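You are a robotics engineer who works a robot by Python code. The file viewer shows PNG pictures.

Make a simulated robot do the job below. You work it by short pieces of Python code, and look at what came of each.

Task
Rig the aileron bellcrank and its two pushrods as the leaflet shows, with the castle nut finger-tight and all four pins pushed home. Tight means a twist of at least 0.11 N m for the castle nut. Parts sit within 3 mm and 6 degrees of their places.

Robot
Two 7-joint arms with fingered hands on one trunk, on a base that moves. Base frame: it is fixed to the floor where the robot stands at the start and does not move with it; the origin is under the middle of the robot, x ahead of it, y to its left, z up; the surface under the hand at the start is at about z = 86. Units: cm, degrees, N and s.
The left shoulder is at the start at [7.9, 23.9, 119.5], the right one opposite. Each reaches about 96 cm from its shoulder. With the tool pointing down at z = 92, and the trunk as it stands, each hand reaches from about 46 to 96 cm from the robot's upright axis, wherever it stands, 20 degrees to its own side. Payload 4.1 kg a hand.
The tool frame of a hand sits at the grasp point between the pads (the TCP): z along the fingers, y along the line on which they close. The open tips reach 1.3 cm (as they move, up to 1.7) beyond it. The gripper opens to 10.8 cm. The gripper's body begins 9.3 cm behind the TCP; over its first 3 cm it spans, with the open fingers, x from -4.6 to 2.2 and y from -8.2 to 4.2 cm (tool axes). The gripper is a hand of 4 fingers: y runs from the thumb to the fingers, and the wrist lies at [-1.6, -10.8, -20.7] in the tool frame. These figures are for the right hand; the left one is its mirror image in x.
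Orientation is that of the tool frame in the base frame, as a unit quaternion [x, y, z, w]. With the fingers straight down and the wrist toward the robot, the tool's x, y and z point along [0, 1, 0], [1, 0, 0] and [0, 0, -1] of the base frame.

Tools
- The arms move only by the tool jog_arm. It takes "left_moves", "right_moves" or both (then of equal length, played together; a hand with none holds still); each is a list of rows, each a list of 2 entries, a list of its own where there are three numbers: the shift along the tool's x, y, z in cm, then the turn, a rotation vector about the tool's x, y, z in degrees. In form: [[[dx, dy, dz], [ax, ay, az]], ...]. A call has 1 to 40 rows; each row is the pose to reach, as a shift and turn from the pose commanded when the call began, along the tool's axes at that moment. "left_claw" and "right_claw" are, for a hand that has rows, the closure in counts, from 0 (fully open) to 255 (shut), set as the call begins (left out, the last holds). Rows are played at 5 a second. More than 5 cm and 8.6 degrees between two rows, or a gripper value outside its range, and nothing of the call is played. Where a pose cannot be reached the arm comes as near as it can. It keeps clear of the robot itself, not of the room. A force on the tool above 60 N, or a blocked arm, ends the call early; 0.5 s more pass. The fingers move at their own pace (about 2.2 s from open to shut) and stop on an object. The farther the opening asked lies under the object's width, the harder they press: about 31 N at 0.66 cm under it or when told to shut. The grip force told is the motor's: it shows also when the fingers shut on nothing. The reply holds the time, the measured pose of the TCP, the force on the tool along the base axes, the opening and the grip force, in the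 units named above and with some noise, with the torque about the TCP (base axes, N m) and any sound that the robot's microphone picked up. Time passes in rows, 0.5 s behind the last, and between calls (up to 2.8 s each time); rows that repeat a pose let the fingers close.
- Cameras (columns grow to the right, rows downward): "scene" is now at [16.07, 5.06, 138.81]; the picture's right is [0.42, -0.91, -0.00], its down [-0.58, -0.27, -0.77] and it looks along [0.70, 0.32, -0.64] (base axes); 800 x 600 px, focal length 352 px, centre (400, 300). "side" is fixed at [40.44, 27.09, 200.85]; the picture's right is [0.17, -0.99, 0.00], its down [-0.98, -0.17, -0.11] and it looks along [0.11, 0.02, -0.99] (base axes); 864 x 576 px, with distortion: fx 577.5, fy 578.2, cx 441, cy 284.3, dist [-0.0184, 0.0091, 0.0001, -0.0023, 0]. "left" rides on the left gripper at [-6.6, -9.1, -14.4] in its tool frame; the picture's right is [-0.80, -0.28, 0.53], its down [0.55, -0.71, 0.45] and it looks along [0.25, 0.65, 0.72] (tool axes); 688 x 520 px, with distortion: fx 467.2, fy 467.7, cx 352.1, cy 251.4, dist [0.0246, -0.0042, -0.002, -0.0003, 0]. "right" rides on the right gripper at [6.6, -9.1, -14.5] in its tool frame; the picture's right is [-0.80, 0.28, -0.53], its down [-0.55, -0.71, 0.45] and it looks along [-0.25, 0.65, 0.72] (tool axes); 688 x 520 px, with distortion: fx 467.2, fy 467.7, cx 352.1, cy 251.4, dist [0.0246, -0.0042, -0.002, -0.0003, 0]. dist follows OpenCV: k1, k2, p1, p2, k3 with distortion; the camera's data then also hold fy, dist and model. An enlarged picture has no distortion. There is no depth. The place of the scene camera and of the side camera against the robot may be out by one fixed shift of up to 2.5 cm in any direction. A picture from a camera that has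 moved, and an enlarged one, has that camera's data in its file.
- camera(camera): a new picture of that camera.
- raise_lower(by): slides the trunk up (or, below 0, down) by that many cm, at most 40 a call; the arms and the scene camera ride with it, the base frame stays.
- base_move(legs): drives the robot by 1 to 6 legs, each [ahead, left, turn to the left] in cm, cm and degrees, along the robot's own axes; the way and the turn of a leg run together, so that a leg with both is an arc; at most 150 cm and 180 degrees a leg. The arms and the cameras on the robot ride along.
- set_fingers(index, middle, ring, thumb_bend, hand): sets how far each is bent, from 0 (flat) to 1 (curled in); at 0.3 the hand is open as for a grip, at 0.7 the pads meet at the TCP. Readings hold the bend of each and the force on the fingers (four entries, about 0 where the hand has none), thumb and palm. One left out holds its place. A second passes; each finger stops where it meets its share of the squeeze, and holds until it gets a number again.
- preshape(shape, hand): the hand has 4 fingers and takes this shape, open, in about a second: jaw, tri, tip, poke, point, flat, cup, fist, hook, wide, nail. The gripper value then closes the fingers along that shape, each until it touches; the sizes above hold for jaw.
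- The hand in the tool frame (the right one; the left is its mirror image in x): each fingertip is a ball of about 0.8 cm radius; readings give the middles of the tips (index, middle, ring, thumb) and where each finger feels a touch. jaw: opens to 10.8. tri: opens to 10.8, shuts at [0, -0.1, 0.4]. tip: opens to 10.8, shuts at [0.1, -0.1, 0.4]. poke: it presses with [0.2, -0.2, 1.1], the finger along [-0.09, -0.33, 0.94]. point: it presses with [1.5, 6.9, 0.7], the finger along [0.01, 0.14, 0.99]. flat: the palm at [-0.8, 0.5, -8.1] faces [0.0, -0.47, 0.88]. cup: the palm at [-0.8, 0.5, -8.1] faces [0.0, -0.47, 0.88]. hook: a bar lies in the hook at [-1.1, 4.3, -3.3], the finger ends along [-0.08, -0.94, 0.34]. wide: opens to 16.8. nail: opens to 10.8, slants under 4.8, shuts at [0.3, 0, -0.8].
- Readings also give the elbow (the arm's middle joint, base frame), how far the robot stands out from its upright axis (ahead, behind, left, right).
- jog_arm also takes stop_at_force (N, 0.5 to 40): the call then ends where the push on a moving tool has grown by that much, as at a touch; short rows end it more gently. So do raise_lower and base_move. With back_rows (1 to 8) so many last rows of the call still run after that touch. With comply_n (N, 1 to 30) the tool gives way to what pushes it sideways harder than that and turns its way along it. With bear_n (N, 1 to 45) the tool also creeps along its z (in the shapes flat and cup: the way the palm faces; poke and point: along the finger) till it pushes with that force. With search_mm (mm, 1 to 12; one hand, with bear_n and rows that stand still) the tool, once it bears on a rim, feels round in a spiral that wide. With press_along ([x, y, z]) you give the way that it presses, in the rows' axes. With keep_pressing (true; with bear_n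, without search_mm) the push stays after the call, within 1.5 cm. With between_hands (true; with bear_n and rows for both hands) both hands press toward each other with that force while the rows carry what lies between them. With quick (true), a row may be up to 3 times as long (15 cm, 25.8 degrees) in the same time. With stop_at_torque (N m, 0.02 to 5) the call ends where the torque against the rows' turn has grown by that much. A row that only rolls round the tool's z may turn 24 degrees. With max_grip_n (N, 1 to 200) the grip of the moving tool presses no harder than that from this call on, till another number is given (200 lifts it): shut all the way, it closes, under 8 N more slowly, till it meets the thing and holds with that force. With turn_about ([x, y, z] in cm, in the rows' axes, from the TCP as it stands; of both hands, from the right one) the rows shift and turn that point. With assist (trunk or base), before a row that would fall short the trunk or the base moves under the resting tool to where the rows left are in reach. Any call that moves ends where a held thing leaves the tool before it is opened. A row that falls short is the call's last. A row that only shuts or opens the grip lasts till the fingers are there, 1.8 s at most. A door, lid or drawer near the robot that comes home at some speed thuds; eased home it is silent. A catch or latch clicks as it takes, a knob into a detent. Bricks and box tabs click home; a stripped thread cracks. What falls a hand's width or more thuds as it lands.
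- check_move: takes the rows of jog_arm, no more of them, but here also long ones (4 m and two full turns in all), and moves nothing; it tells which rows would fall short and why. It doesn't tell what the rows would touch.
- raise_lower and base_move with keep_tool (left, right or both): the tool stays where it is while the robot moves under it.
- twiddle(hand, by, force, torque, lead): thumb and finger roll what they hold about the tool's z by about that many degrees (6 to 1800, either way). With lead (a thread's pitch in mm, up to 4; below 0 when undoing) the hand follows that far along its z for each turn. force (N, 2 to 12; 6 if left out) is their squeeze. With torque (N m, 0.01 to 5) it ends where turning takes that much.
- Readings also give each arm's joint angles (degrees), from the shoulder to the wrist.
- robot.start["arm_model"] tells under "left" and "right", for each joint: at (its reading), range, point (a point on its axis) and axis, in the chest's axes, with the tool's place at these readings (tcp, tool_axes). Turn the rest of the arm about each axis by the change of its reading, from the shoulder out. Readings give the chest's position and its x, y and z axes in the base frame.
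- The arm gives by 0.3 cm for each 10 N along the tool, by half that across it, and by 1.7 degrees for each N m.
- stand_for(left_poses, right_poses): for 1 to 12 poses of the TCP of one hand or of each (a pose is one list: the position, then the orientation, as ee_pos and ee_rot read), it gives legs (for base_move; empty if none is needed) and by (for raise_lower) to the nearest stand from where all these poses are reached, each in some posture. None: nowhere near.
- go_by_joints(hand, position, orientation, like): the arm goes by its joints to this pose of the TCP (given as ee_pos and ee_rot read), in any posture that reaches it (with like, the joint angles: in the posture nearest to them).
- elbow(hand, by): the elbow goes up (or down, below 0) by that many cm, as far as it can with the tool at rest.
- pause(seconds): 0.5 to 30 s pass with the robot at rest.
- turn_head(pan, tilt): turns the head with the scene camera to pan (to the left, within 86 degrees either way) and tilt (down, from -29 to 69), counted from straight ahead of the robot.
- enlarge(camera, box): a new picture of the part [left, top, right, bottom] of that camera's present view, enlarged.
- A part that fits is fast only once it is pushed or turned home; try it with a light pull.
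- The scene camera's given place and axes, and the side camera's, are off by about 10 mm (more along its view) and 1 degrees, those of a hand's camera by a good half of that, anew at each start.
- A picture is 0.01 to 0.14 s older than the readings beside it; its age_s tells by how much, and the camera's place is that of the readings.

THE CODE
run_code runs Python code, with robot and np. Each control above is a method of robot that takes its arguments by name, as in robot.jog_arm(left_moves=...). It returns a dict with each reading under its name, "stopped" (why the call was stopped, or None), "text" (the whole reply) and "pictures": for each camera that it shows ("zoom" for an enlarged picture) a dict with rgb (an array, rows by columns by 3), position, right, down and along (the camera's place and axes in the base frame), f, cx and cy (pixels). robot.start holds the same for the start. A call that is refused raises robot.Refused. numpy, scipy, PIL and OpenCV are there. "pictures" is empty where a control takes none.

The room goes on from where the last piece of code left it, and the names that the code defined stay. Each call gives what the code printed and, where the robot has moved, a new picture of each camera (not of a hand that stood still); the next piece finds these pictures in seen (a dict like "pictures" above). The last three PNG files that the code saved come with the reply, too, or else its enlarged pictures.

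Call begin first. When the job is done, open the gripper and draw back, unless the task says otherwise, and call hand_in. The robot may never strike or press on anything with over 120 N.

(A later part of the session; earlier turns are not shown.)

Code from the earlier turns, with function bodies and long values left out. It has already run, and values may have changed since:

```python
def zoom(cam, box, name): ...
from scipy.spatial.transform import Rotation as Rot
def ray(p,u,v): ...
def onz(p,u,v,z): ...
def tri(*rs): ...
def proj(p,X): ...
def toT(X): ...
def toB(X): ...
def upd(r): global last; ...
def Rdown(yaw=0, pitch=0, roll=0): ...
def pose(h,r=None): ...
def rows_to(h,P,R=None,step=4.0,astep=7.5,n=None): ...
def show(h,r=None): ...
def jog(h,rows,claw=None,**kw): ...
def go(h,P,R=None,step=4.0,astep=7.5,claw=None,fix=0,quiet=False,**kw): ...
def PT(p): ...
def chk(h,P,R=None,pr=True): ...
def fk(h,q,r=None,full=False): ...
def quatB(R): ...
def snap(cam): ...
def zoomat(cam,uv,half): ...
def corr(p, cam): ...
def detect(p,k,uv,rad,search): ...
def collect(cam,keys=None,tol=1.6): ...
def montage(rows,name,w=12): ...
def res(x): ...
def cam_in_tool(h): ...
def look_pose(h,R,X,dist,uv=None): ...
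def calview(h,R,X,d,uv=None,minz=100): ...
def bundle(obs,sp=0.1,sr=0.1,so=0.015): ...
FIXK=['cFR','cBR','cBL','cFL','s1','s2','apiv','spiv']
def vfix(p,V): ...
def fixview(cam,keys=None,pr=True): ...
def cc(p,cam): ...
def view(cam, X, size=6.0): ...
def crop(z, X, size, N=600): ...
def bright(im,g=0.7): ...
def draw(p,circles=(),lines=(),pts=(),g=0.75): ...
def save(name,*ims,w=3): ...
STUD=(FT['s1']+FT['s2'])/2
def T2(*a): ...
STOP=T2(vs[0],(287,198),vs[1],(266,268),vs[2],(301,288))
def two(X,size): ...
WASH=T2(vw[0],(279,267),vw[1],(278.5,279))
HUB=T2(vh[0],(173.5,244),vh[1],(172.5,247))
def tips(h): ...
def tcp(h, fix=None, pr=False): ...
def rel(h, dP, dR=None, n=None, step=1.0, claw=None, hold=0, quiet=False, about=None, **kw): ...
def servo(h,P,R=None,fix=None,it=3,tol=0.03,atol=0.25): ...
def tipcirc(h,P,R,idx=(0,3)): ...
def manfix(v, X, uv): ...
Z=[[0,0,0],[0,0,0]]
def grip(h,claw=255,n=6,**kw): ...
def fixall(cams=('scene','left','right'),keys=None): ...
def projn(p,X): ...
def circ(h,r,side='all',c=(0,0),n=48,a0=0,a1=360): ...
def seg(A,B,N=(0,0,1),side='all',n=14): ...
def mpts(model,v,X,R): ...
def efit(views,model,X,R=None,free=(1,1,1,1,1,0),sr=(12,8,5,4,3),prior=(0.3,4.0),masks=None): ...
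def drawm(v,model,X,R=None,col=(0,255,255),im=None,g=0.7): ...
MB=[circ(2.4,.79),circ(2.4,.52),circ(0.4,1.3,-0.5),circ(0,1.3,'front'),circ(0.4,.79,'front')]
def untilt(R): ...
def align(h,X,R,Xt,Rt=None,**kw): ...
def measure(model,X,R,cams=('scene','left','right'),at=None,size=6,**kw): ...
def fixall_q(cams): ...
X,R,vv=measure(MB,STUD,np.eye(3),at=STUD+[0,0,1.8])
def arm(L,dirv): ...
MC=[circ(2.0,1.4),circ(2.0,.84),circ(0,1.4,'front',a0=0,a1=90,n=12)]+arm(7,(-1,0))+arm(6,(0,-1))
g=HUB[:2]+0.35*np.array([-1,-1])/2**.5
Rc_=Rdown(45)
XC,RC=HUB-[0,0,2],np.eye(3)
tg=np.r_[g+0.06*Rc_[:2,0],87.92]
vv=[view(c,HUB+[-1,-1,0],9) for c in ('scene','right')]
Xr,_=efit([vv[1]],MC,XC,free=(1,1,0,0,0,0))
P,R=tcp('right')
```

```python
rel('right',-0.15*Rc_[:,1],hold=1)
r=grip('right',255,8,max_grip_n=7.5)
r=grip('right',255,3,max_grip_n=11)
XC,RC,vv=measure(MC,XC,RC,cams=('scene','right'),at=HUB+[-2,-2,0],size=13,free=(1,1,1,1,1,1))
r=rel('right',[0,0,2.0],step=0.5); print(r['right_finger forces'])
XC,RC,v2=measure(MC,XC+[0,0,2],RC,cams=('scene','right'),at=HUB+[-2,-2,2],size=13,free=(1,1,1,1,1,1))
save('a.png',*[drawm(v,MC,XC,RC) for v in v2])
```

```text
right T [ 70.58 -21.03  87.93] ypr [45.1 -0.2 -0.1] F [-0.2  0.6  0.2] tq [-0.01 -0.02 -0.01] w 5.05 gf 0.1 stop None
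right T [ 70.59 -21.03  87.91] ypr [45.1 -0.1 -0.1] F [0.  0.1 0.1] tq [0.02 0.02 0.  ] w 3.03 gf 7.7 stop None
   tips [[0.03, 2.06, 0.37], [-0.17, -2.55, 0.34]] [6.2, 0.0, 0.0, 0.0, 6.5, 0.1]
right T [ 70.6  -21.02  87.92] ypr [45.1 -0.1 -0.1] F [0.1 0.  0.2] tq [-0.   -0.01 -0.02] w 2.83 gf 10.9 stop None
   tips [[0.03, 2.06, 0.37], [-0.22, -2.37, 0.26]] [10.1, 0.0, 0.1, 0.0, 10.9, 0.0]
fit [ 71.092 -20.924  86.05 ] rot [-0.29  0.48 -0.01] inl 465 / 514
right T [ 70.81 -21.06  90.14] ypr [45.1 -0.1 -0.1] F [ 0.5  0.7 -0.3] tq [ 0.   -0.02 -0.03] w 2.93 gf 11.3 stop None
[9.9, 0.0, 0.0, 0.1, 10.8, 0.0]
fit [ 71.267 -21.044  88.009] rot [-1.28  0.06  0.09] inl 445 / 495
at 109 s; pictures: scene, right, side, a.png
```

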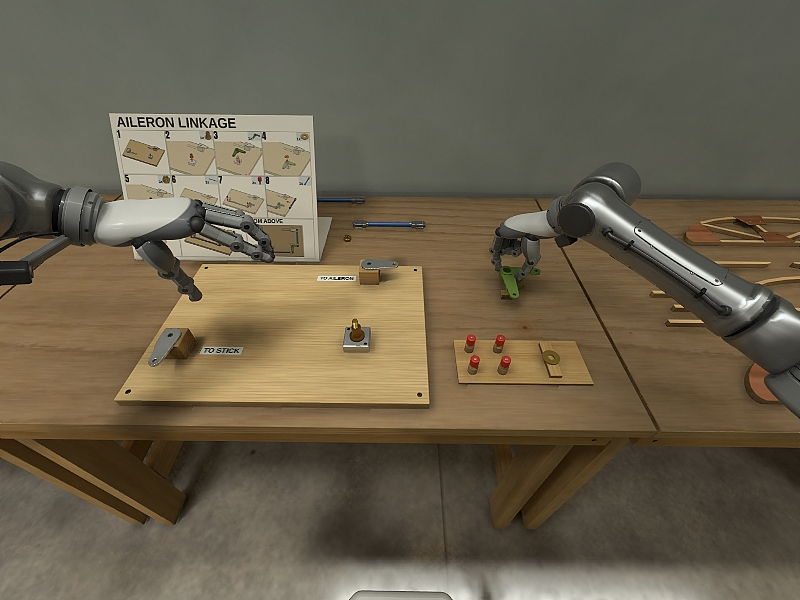

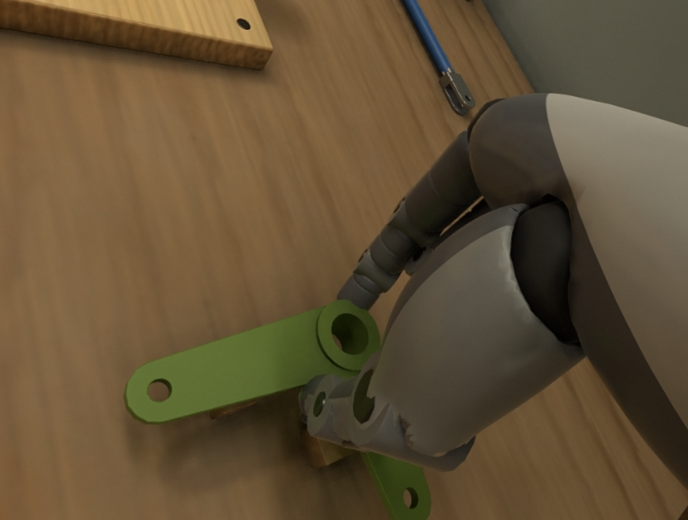

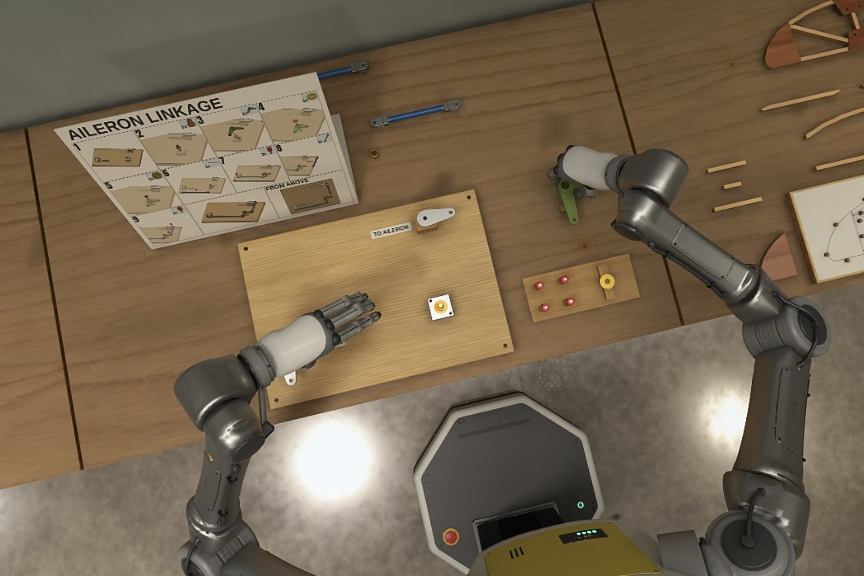

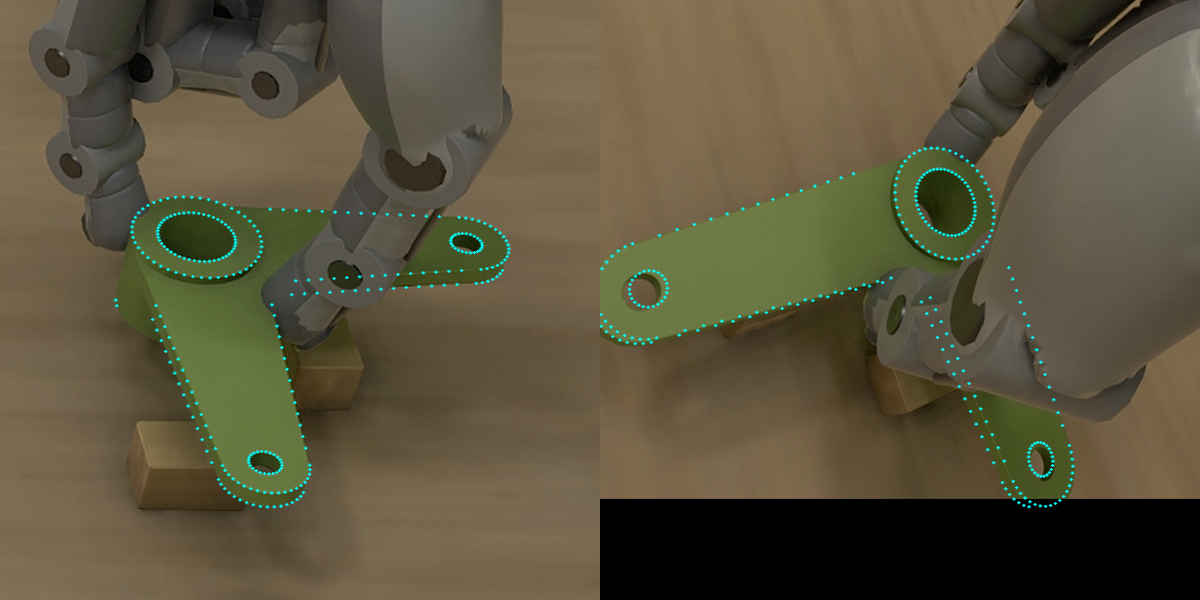

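```python
P,R=tcp('right'); off=XC-P; print(off)
rel('right',[0,0,9],step=1.5)
tg=np.r_[STUD[:2],94.3]-off
go('right',tg+[0,0,3],Rc_,step=2)
go('right',tg,Rc_,step=0.7)
P,R=tcp('right',FIXK)
XC,RC,vv=measure(MC,P+off,RC,at=STOP+[-2,-2,2],size=13,free=(1,1,1,1,1,1)); print(XC-STUD)
save('a.png',*[drawm(v,MC,XC,RC) for v in vv])
```

```text
[ 0.489  0.197 -2.123]
right T [ 70.89 -21.08  98.93] ypr [45.1 -0.1 -0.1] F [ 0.1 -0.3 -0.7] tq [-0.01  0.    0.  ] w 3.01 gf 10.8 stop None
right T [53.03  8.06 99.39] ypr [44.9 -0.2 -0.2] F [ 0.2 -0.4  0.1] tq [0.04 0.01 0.01] w 2.88 gf 11.0 stop None
right T [53.02  8.03 96.55] ypr [45.2  0.3  0.2] F [-0.2  0.3 -0.3] tq [-0.01 -0.03  0.02] w 2.88 gf 11.0 stop None
fit [53.557  8.248 94.262] rot [-0.98 -0.36  1.34] inl 499 / 611
[-0.076  0.036  4.652]
at 118 s; pictures: scene, right, side, a.png
```

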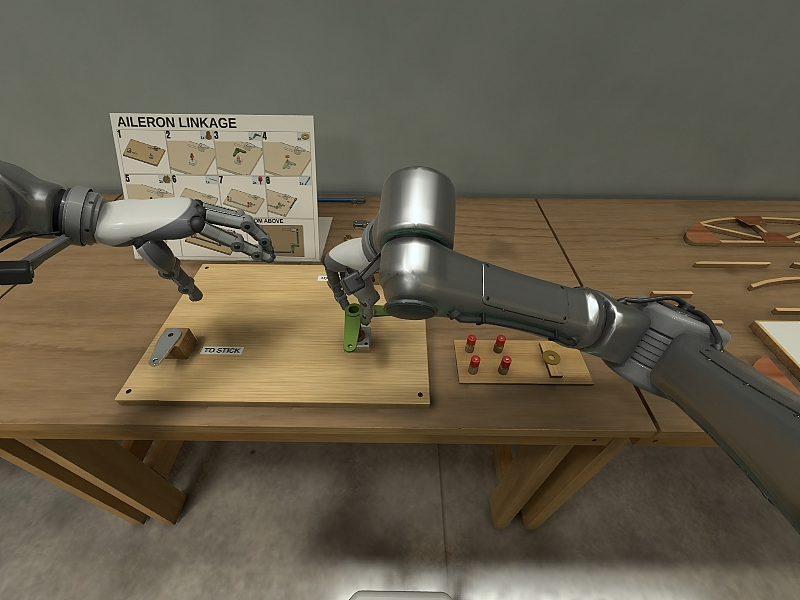

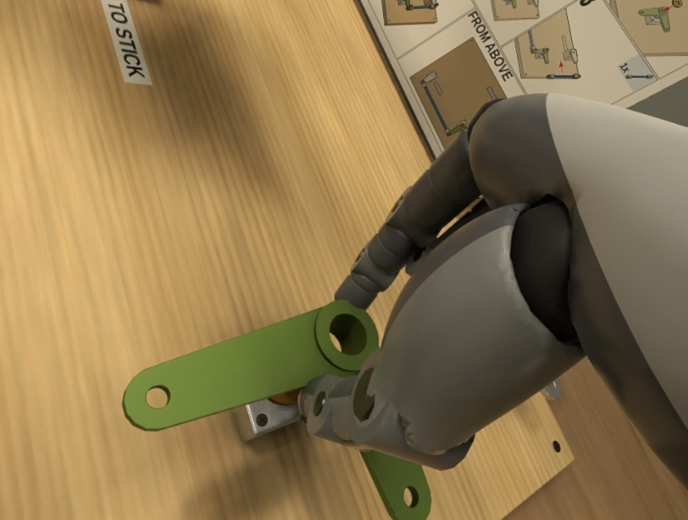

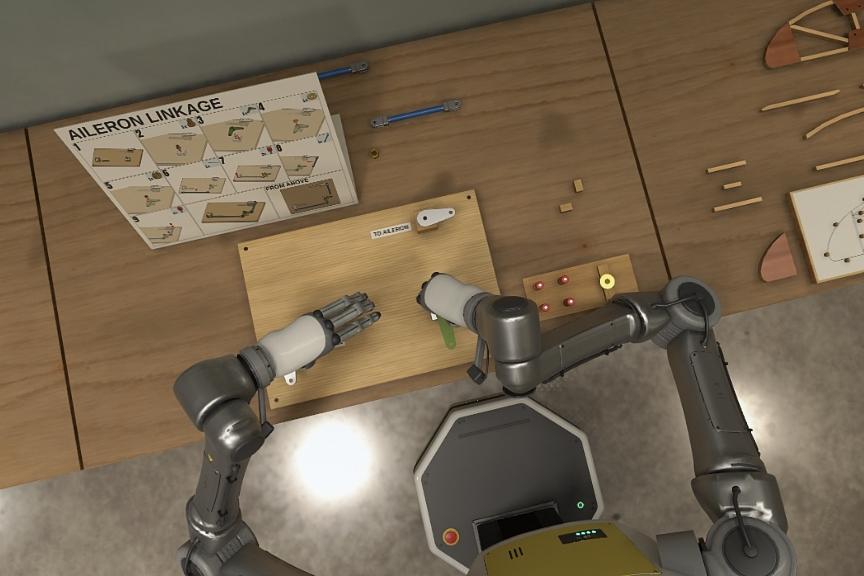

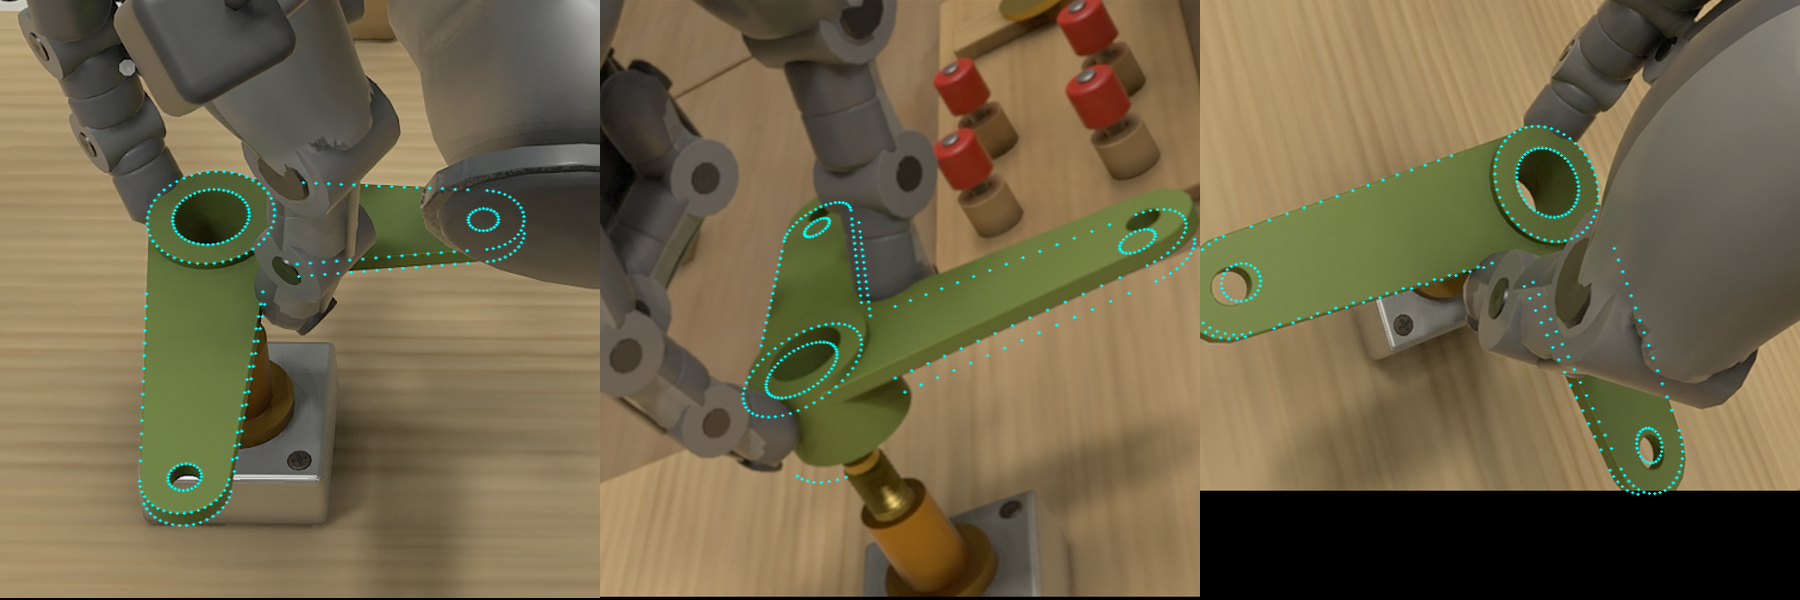

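```python
h_=T2(vv[0],(212,217),vv[1],(195,357)); f_=T2(vv[0],(185,477),vv[1],(543,218))
d=f_+[0,0,.24]-h_; d/=np.linalg.norm(d)
R_=Rot.align_vectors([d,[0,-1,0]],[[-1,0,0],[0,-1,0]],weights=[10,1])[0].as_matrix()
XC,RC=efit(vv,MC,h_-R_@[0,0,2],R_,free=(1,1,1,1,1,1)); print(XC-STUD)
save('a.png',*[drawm(v,MC,XC,RC) for v in vv])
```

```text
[53.453  8.216 96.496] [0.102 0.102]
[46.268  8.037 96.354] [0.008 0.008]
fit [53.294  8.197 94.553] rot [-0.94  0.1   1.41] inl 652 / 716
[-0.339 -0.014  4.943]
at 118 s; pictures: a.png
```

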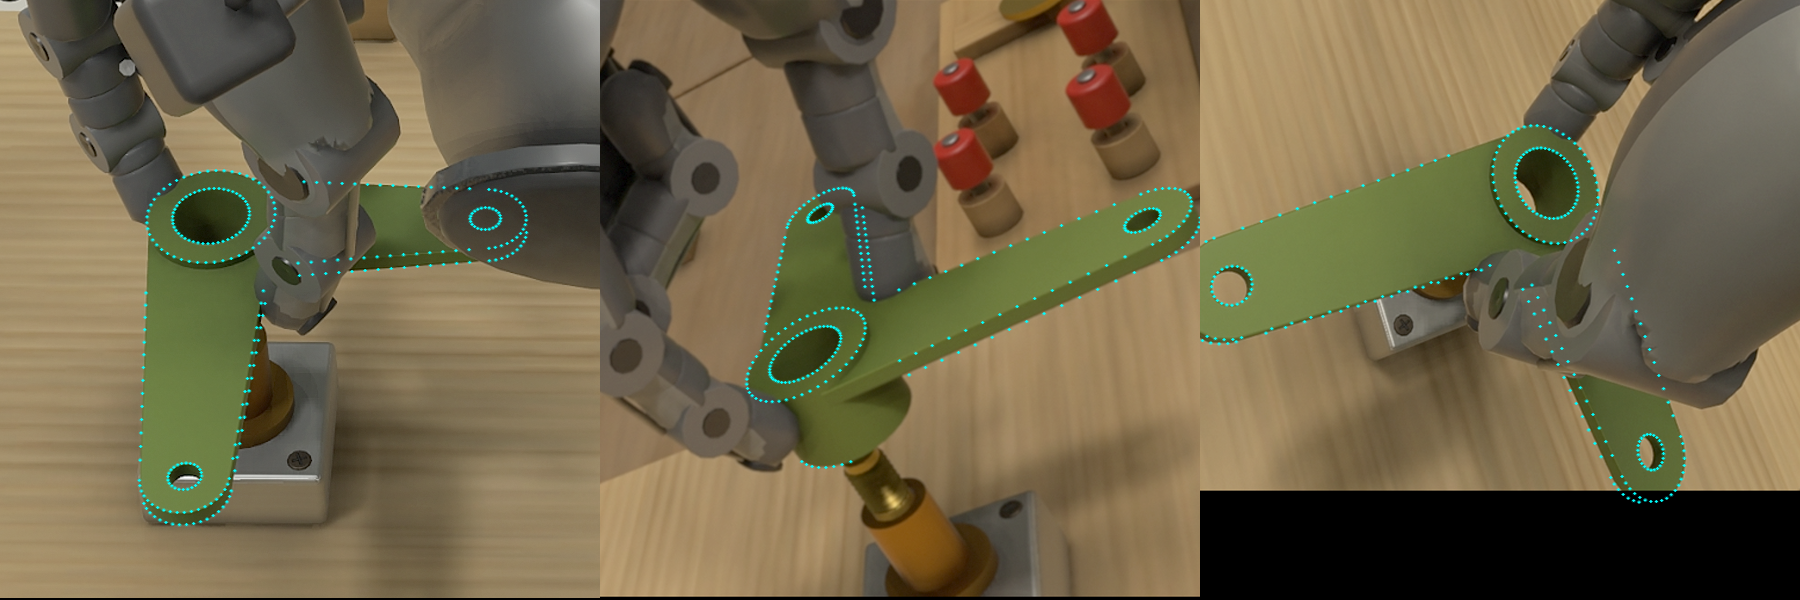

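```python
MC=MC+[circ(0,1.4,'front',a0=90,a1=200,n=14)]
F6=(1,1,1,1,1,1)
BT=np.array([53.635,8.15,92.05])
XC,RC=align('right',XC,RC,BT+[0,0,2.0],np.eye(3))
XC,RC,vv=measure(MC,XC,RC,at=XC+[-2,-2,1],size=13,free=F6); print(XC-BT)
if np.linalg.norm((XC-BT)[:2])<0.25:
    XC,RC=align('right',XC,RC,BT+[0,0,0.3],np.eye(3),step=0.3,stop_at_force=3)
    XC,RC,vv=measure(MC,XC,RC,at=XC+[-2,-2,1],size=13,free=F6); print(XC-BT)
save('a.png',*[drawm(v,MC,XC,RC) for v in vv])
```

```text
right T [53.42  8.02 96.09] ypr [43.6 -0.4  0.9] F [ 1.  -0.5 -0.6] tq [-0.    0.02  0.01] w 2.82 gf 10.9 stop None
fit [53.64   8.241 94.037] rot [-0.41  0.42 -0.1 ] inl 606 / 735
[0.005 0.091 1.987]
right T [53.34  7.92 94.34] ypr [43.5 -1.   1. ] F [ 0.7 -0.5 -1.1] tq [ 0.03 -0.01  0.01] w 2.82 gf 11.2 stop None
fit [53.632  8.092 92.358] rot [ 0.1  -0.07 -0.13] inl 694 / 754
[-0.003 -0.058  0.308]
at 120 s; pictures: scene, right, side, a.png
```

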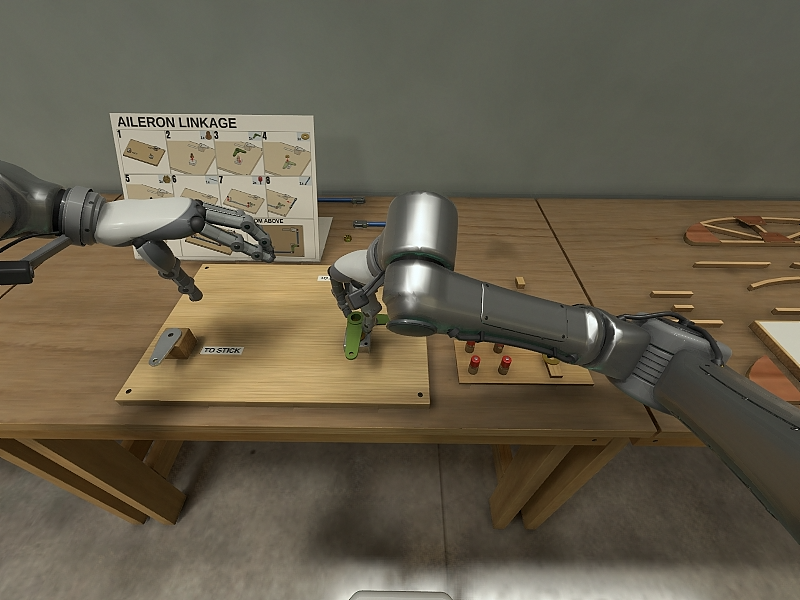

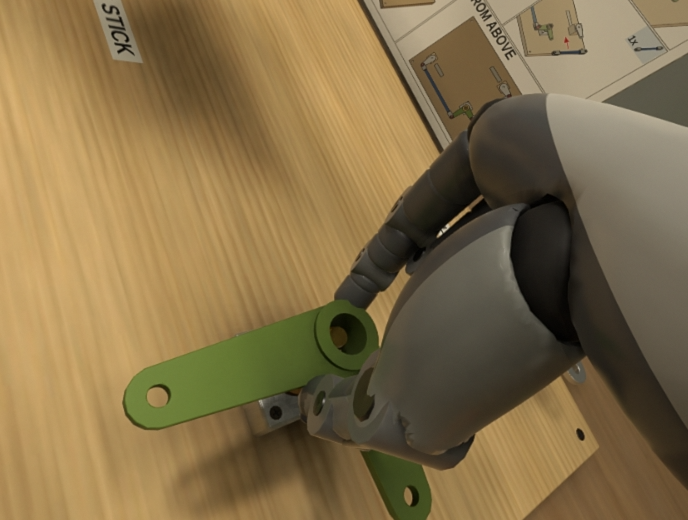

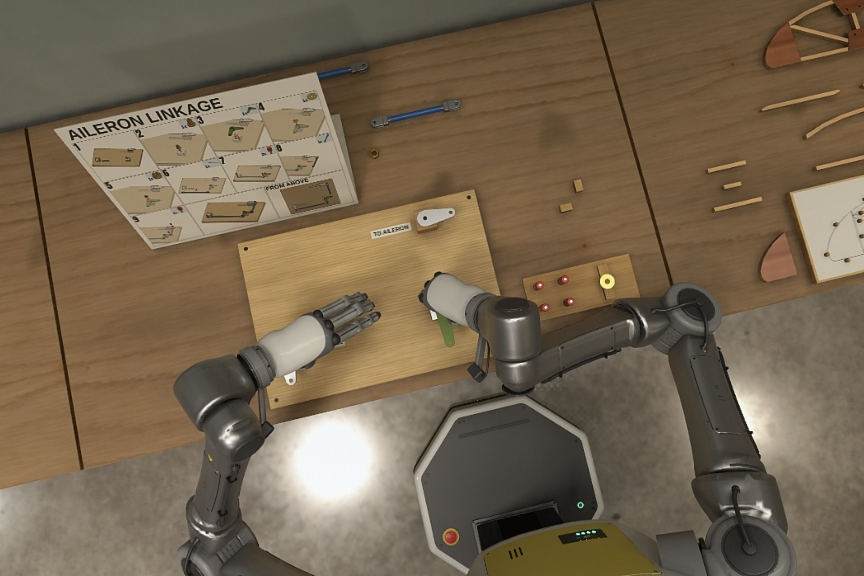

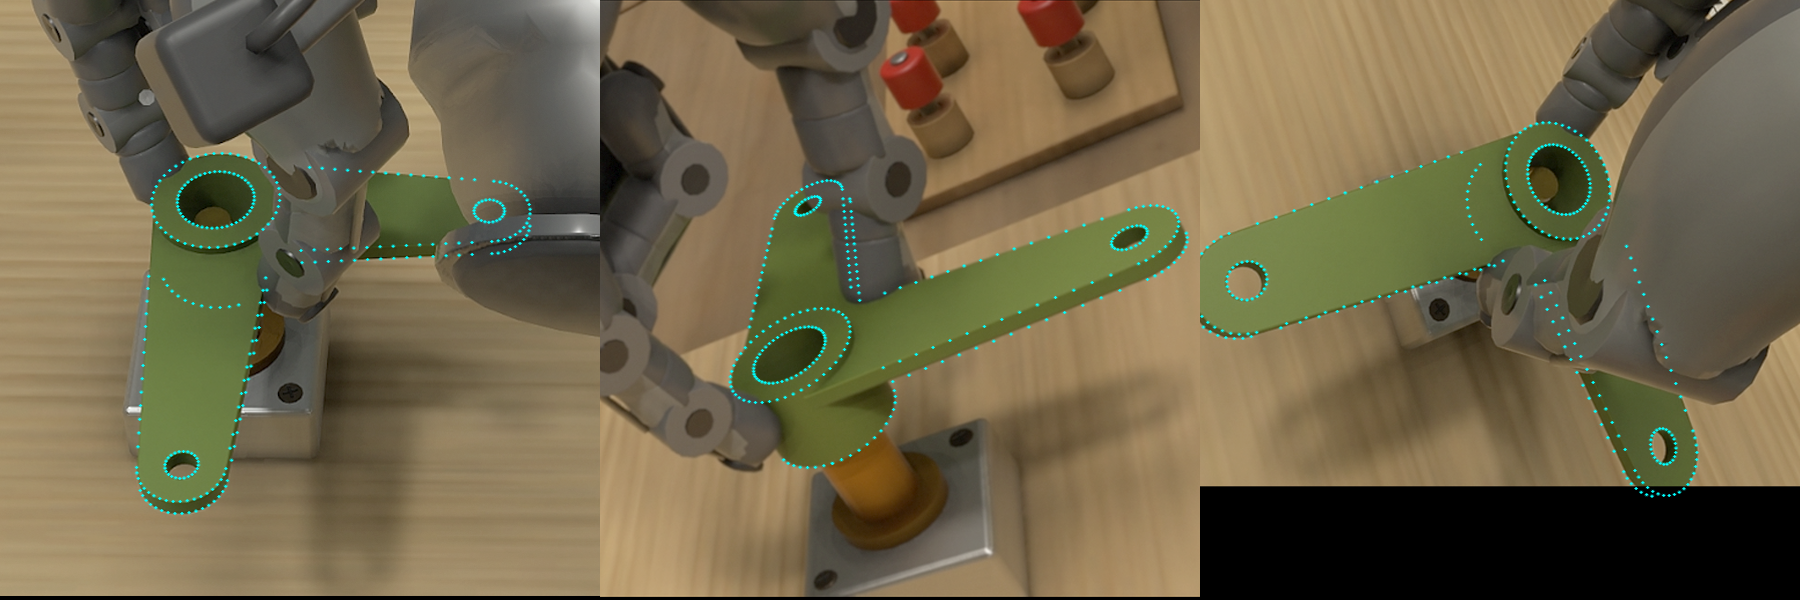

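```python
p0=pose('right')[0]
r=rel('right',[0,0.07,-0.2],step=0.1,stop_at_force=3)
r=rel('right',[0,0,-0.8],step=0.1,stop_at_force=3,hold=1)
XC,RC,vv=measure(MC,XC+pose('right')[0]-p0,RC,at=XC+[-2,-2,0],size=13,free=F6); print(XC-BT)
save('a.png',*[drawm(v,MC,XC,RC) for v in vv])
```

```text
right T [53.37  8.04 94.15] ypr [43.5 -1.   1. ] F [-0.5  0.4 -0.7] tq [-0.02  0.01  0.02] w 2.82 gf 10.8 stop None
right T [53.24  8.04 93.26] ypr [43.5 -1.   1. ] F [-0.3  0.  -1.6] tq [ 0.03 -0.    0.01] w 2.82 gf 11.4 stop None
fit [53.59   8.144 91.332] rot [ 0.23  0.05 -0.13] inl 688 / 746
[-0.045 -0.006 -0.718]
at 124 s; pictures: scene, right, side, a.png
```

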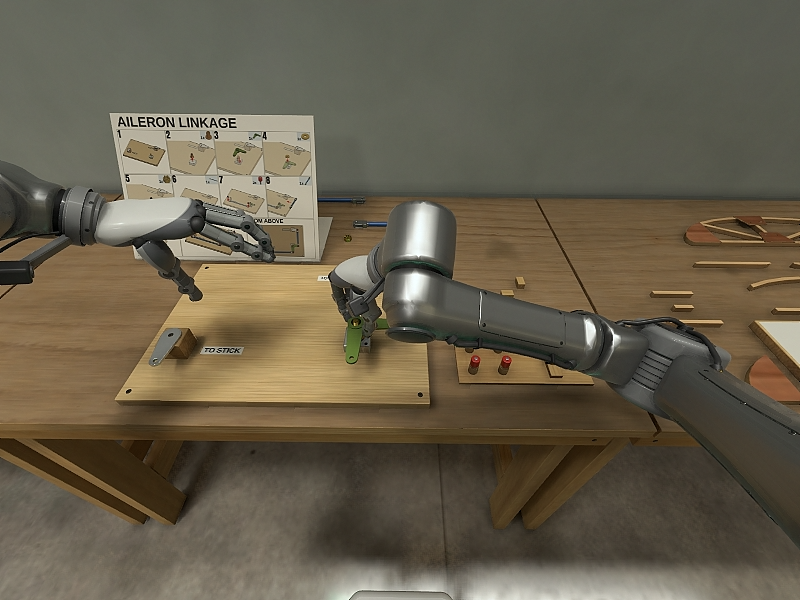

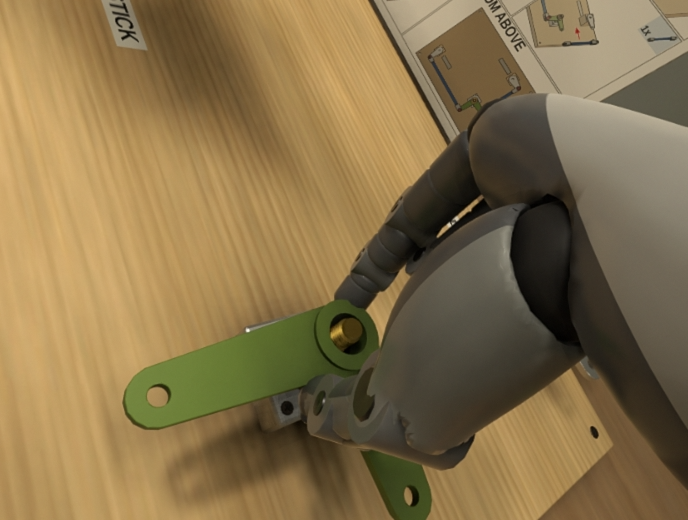

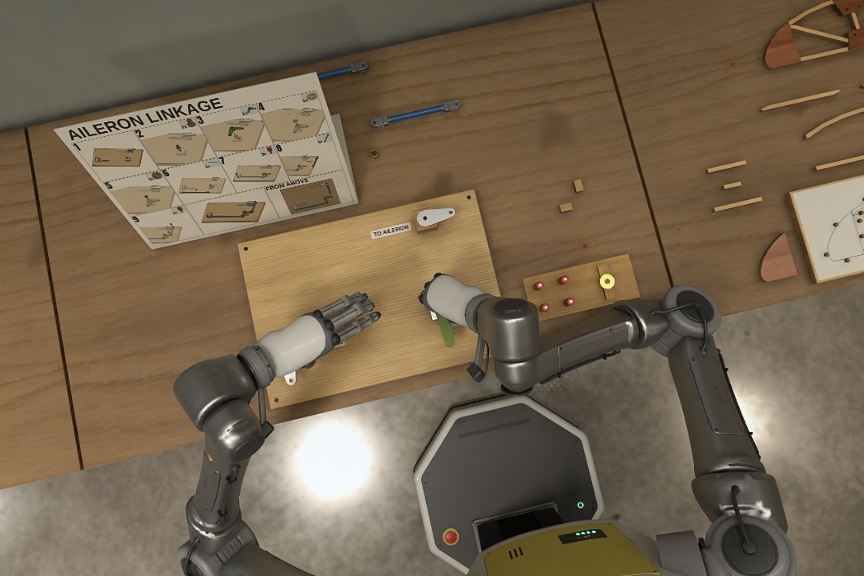

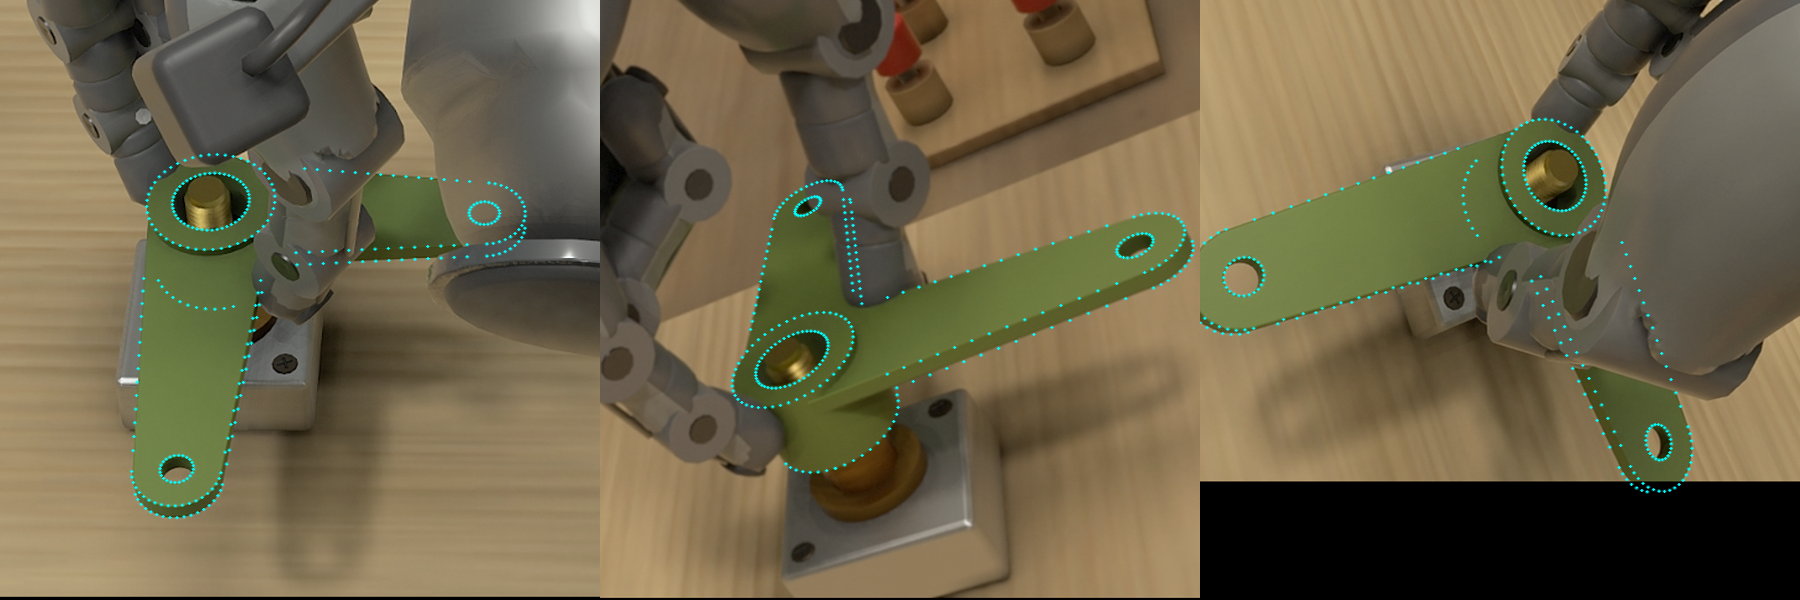

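```python
p0=pose('right')[0]
r=rel('right',[0.04,0.05,-0.7],step=0.1,stop_at_force=4)
r=rel('right',[0,0,-0.75],step=0.07,stop_at_force=3,hold=2)
XC,RC,vv=measure(MC,XC+pose('right')[0]-p0,RC,at=XC+[-2,-2,0],size=13,free=F6); print(XC-STUD)
save('a.png',*[drawm(v,MC,XC,RC) for v in vv])
```

```text
right T [53.46  8.08 92.67] ypr [43.5 -1.   1. ] F [-0.5 -0.3 -1.2] tq [ 0.01 -0.02  0.04] w 2.82 gf 10.9 stop None
right T [53.38  7.97 91.97] ypr [43.5 -1.   1. ] F [0.2 0.2 0.7] tq [0.01 0.03 0.02] w 2.78 gf 11.1 stop None
fit [53.733  8.164 90.027] rot [ 0.1  -0.1  -1.27] inl 590 / 720
[ 0.101 -0.048  0.418]
at 129 s; pictures: scene, right, side, a.png
```

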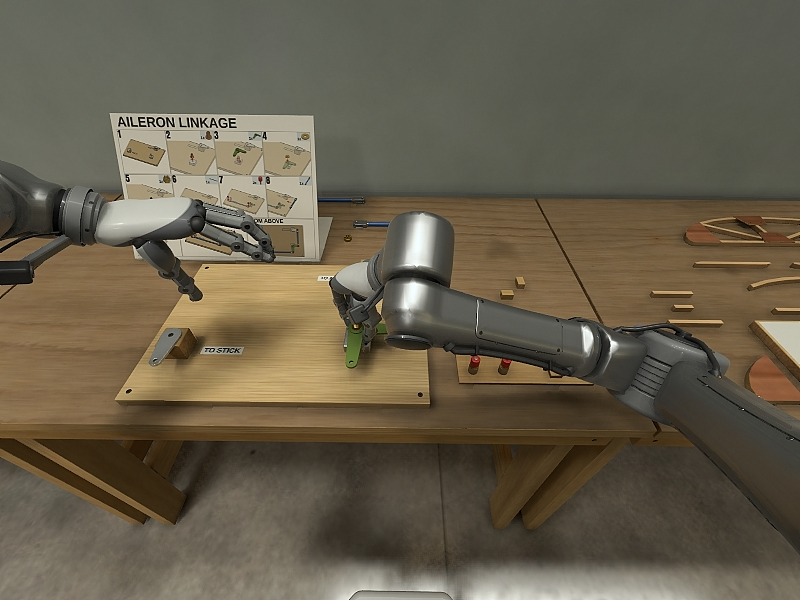

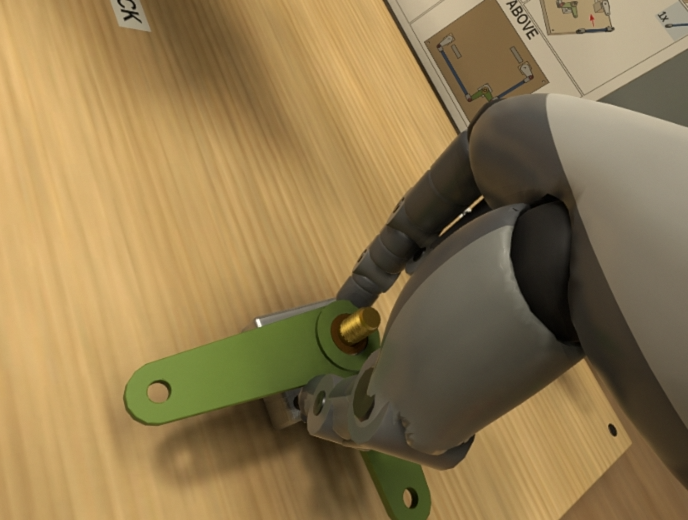

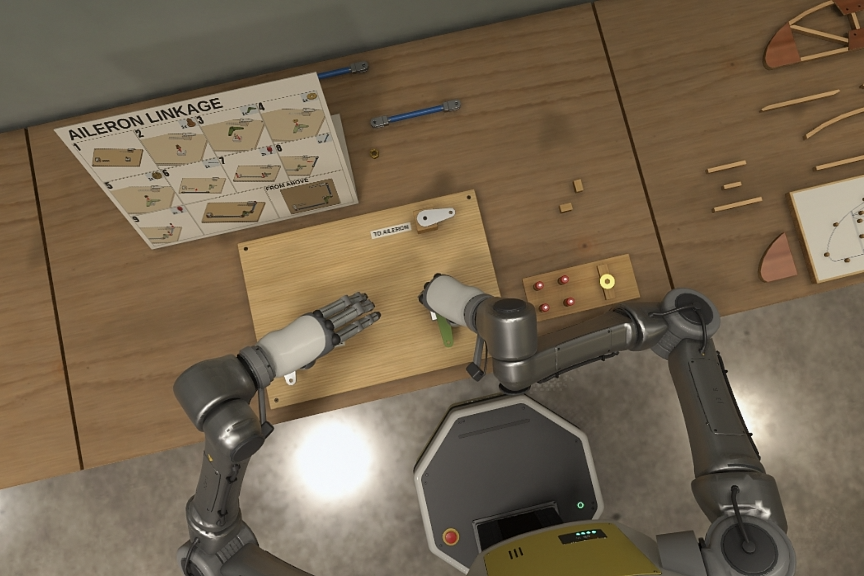

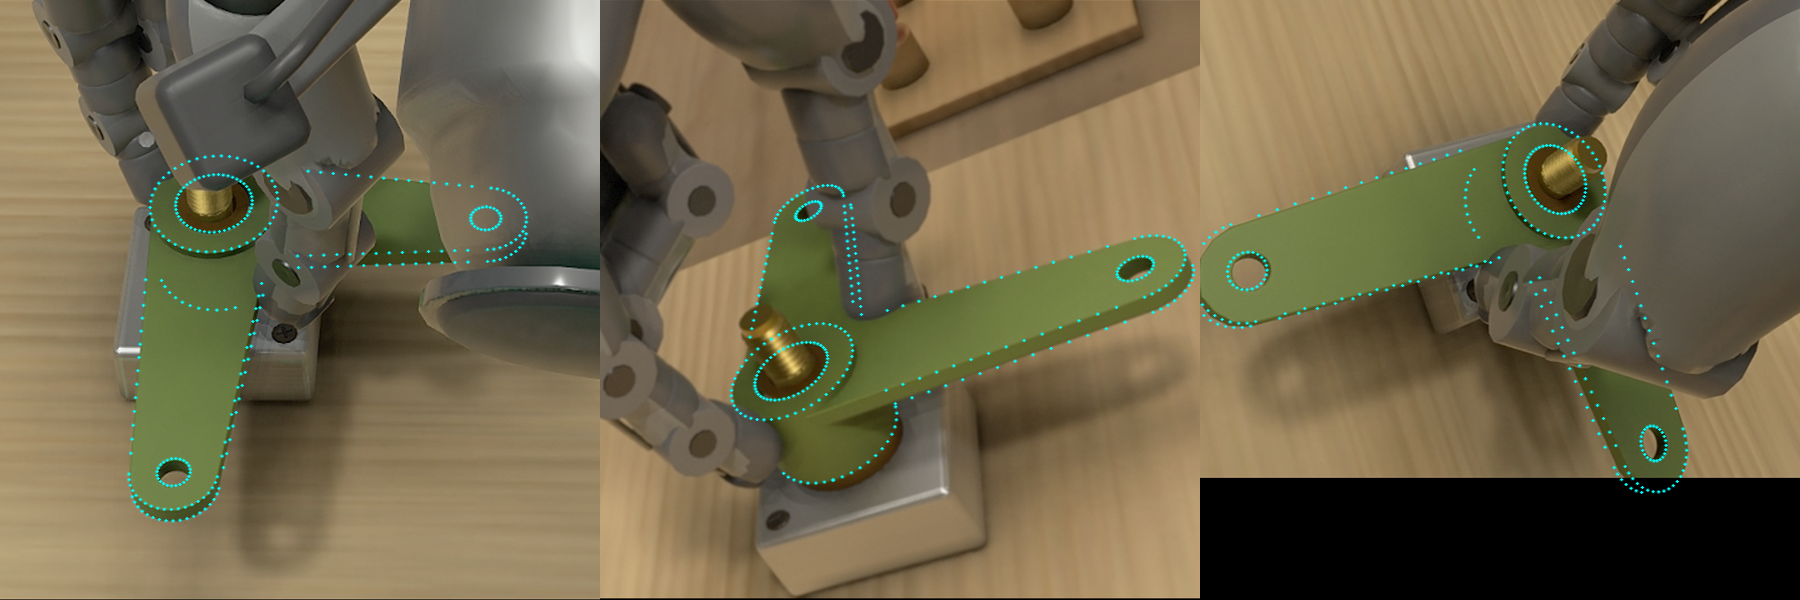

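```python
XC,RC=align('right',XC,RC,np.r_[STUD[:2],XC[2]+0.03],np.eye(3))
XC,RC,vv=measure(MC,XC,RC,at=XC+[-2,-2,1],size=13,free=F6); print(XC-STUD)
save('a.png',*[drawm(v,MC,XC,RC) for v in vv])
```

```text
right T [53.34  8.09 92.01] ypr [45.1 -0.9  1. ] F [ 0.8 -0.7 -0.1] tq [ 0.03  0.01 -0.03] w 2.77 gf 10.8 stop None
fit [53.674  8.197 90.038] rot [ 0.08 -0.23  0.25] inl 615 / 716
[ 0.041 -0.015  0.428]
at 130 s; pictures: scene, side, a.png
```

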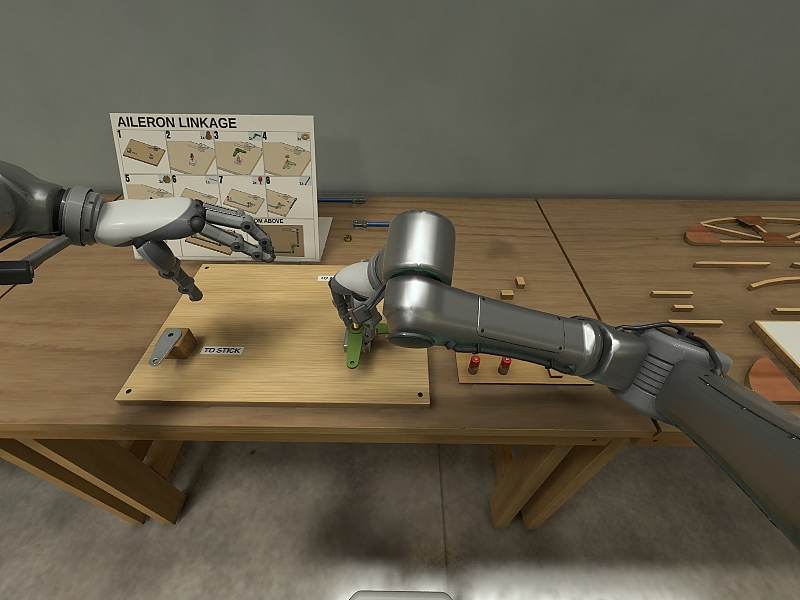

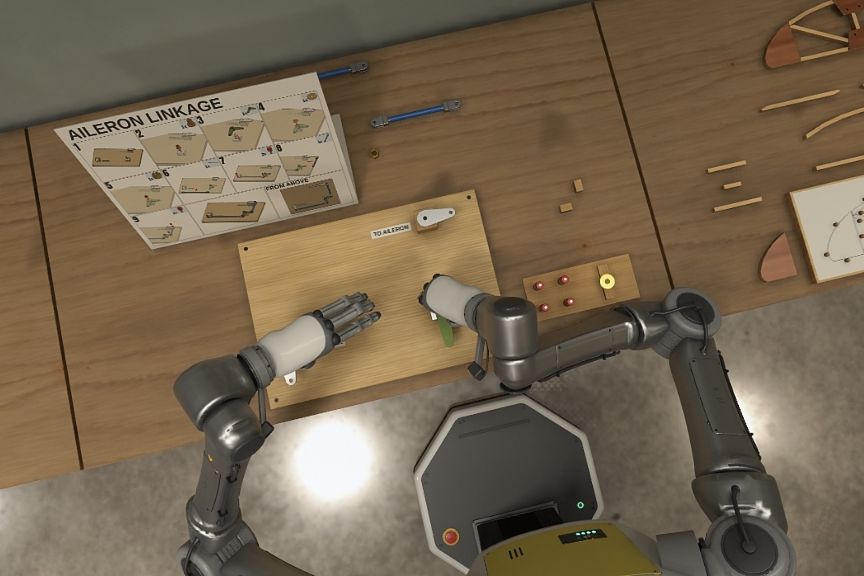

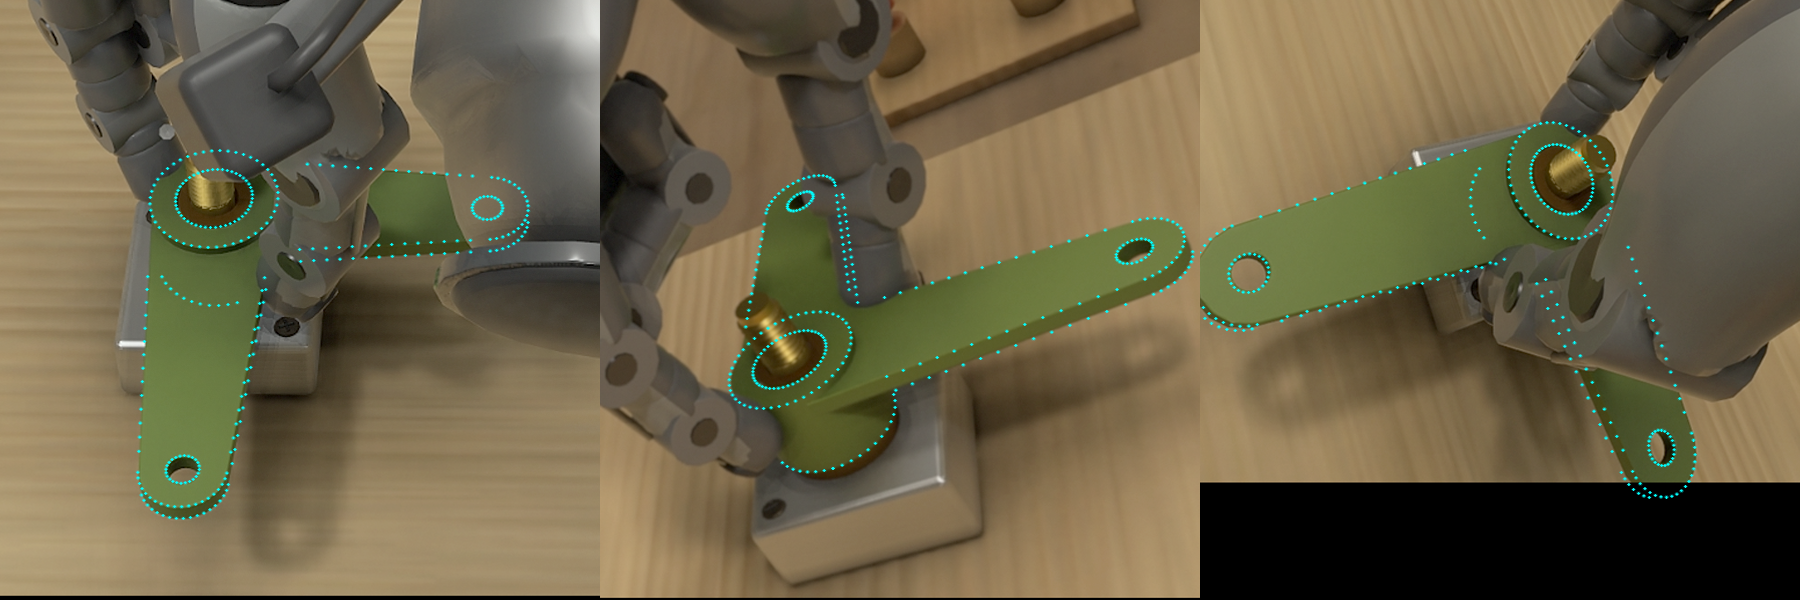

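```python
r=jog('right',[Z]*2,255,max_grip_n=4)
r=jog('right',[Z]*4,135); show('right')
r=rel('right',[0,0,8],step=1,stop_at_force=4)
Rw=Rdown(90)
print(chk('right',[WASH[0],WASH[1],88],Rw,False)['text'][:200])
go('right',[WASH[0],WASH[1],98],Rw,claw=150)
XC,RC,vv=measure(MC,XC,RC,cams=('scene','left','side'),at=XC+[-2,-2,1],size=13,free=F6); print(XC-STUD)
save('a.png',*[drawm(v,MC,XC,RC) for v in vv])
```

```text
right T [53.32  8.09 92.02] ypr [45.1 -0.9  1. ] F [-0.2 -0.1  0. ] tq [ 0.   -0.02 -0.04] w 5.09 gf 0.1 stop None
right T [53.27  8.03 99.8 ] ypr [45.1 -0.9  1. ] F [ 0.5 -0.6 -0.2] tq [ 0.03  0.03 -0.02] w 5.09 gf 0.0 stop None
every row is in reach
right fingertips at the last pose, as now bent (base frame): [[55.5, 0.7, 87.7], [57.8, -2.3, 93.2], [59.5, -2.0, 94.1], [58.4, -5.3, 87.8]]
right T [ 50.86 -24.6   97.94] ypr [90.1 -0.1 -0. ] F [ 0.4  0.2 -0.7] tq [-0.02  0.03  0.  ] w 4.52 gf 0.1 stop None
fit [53.652  8.181 90.054] rot [ 0.98 -1.36  0.26] inl 728 / 808
[ 0.02  -0.03   0.444]
at 139 s; pictures: scene, right, side, a.png
```

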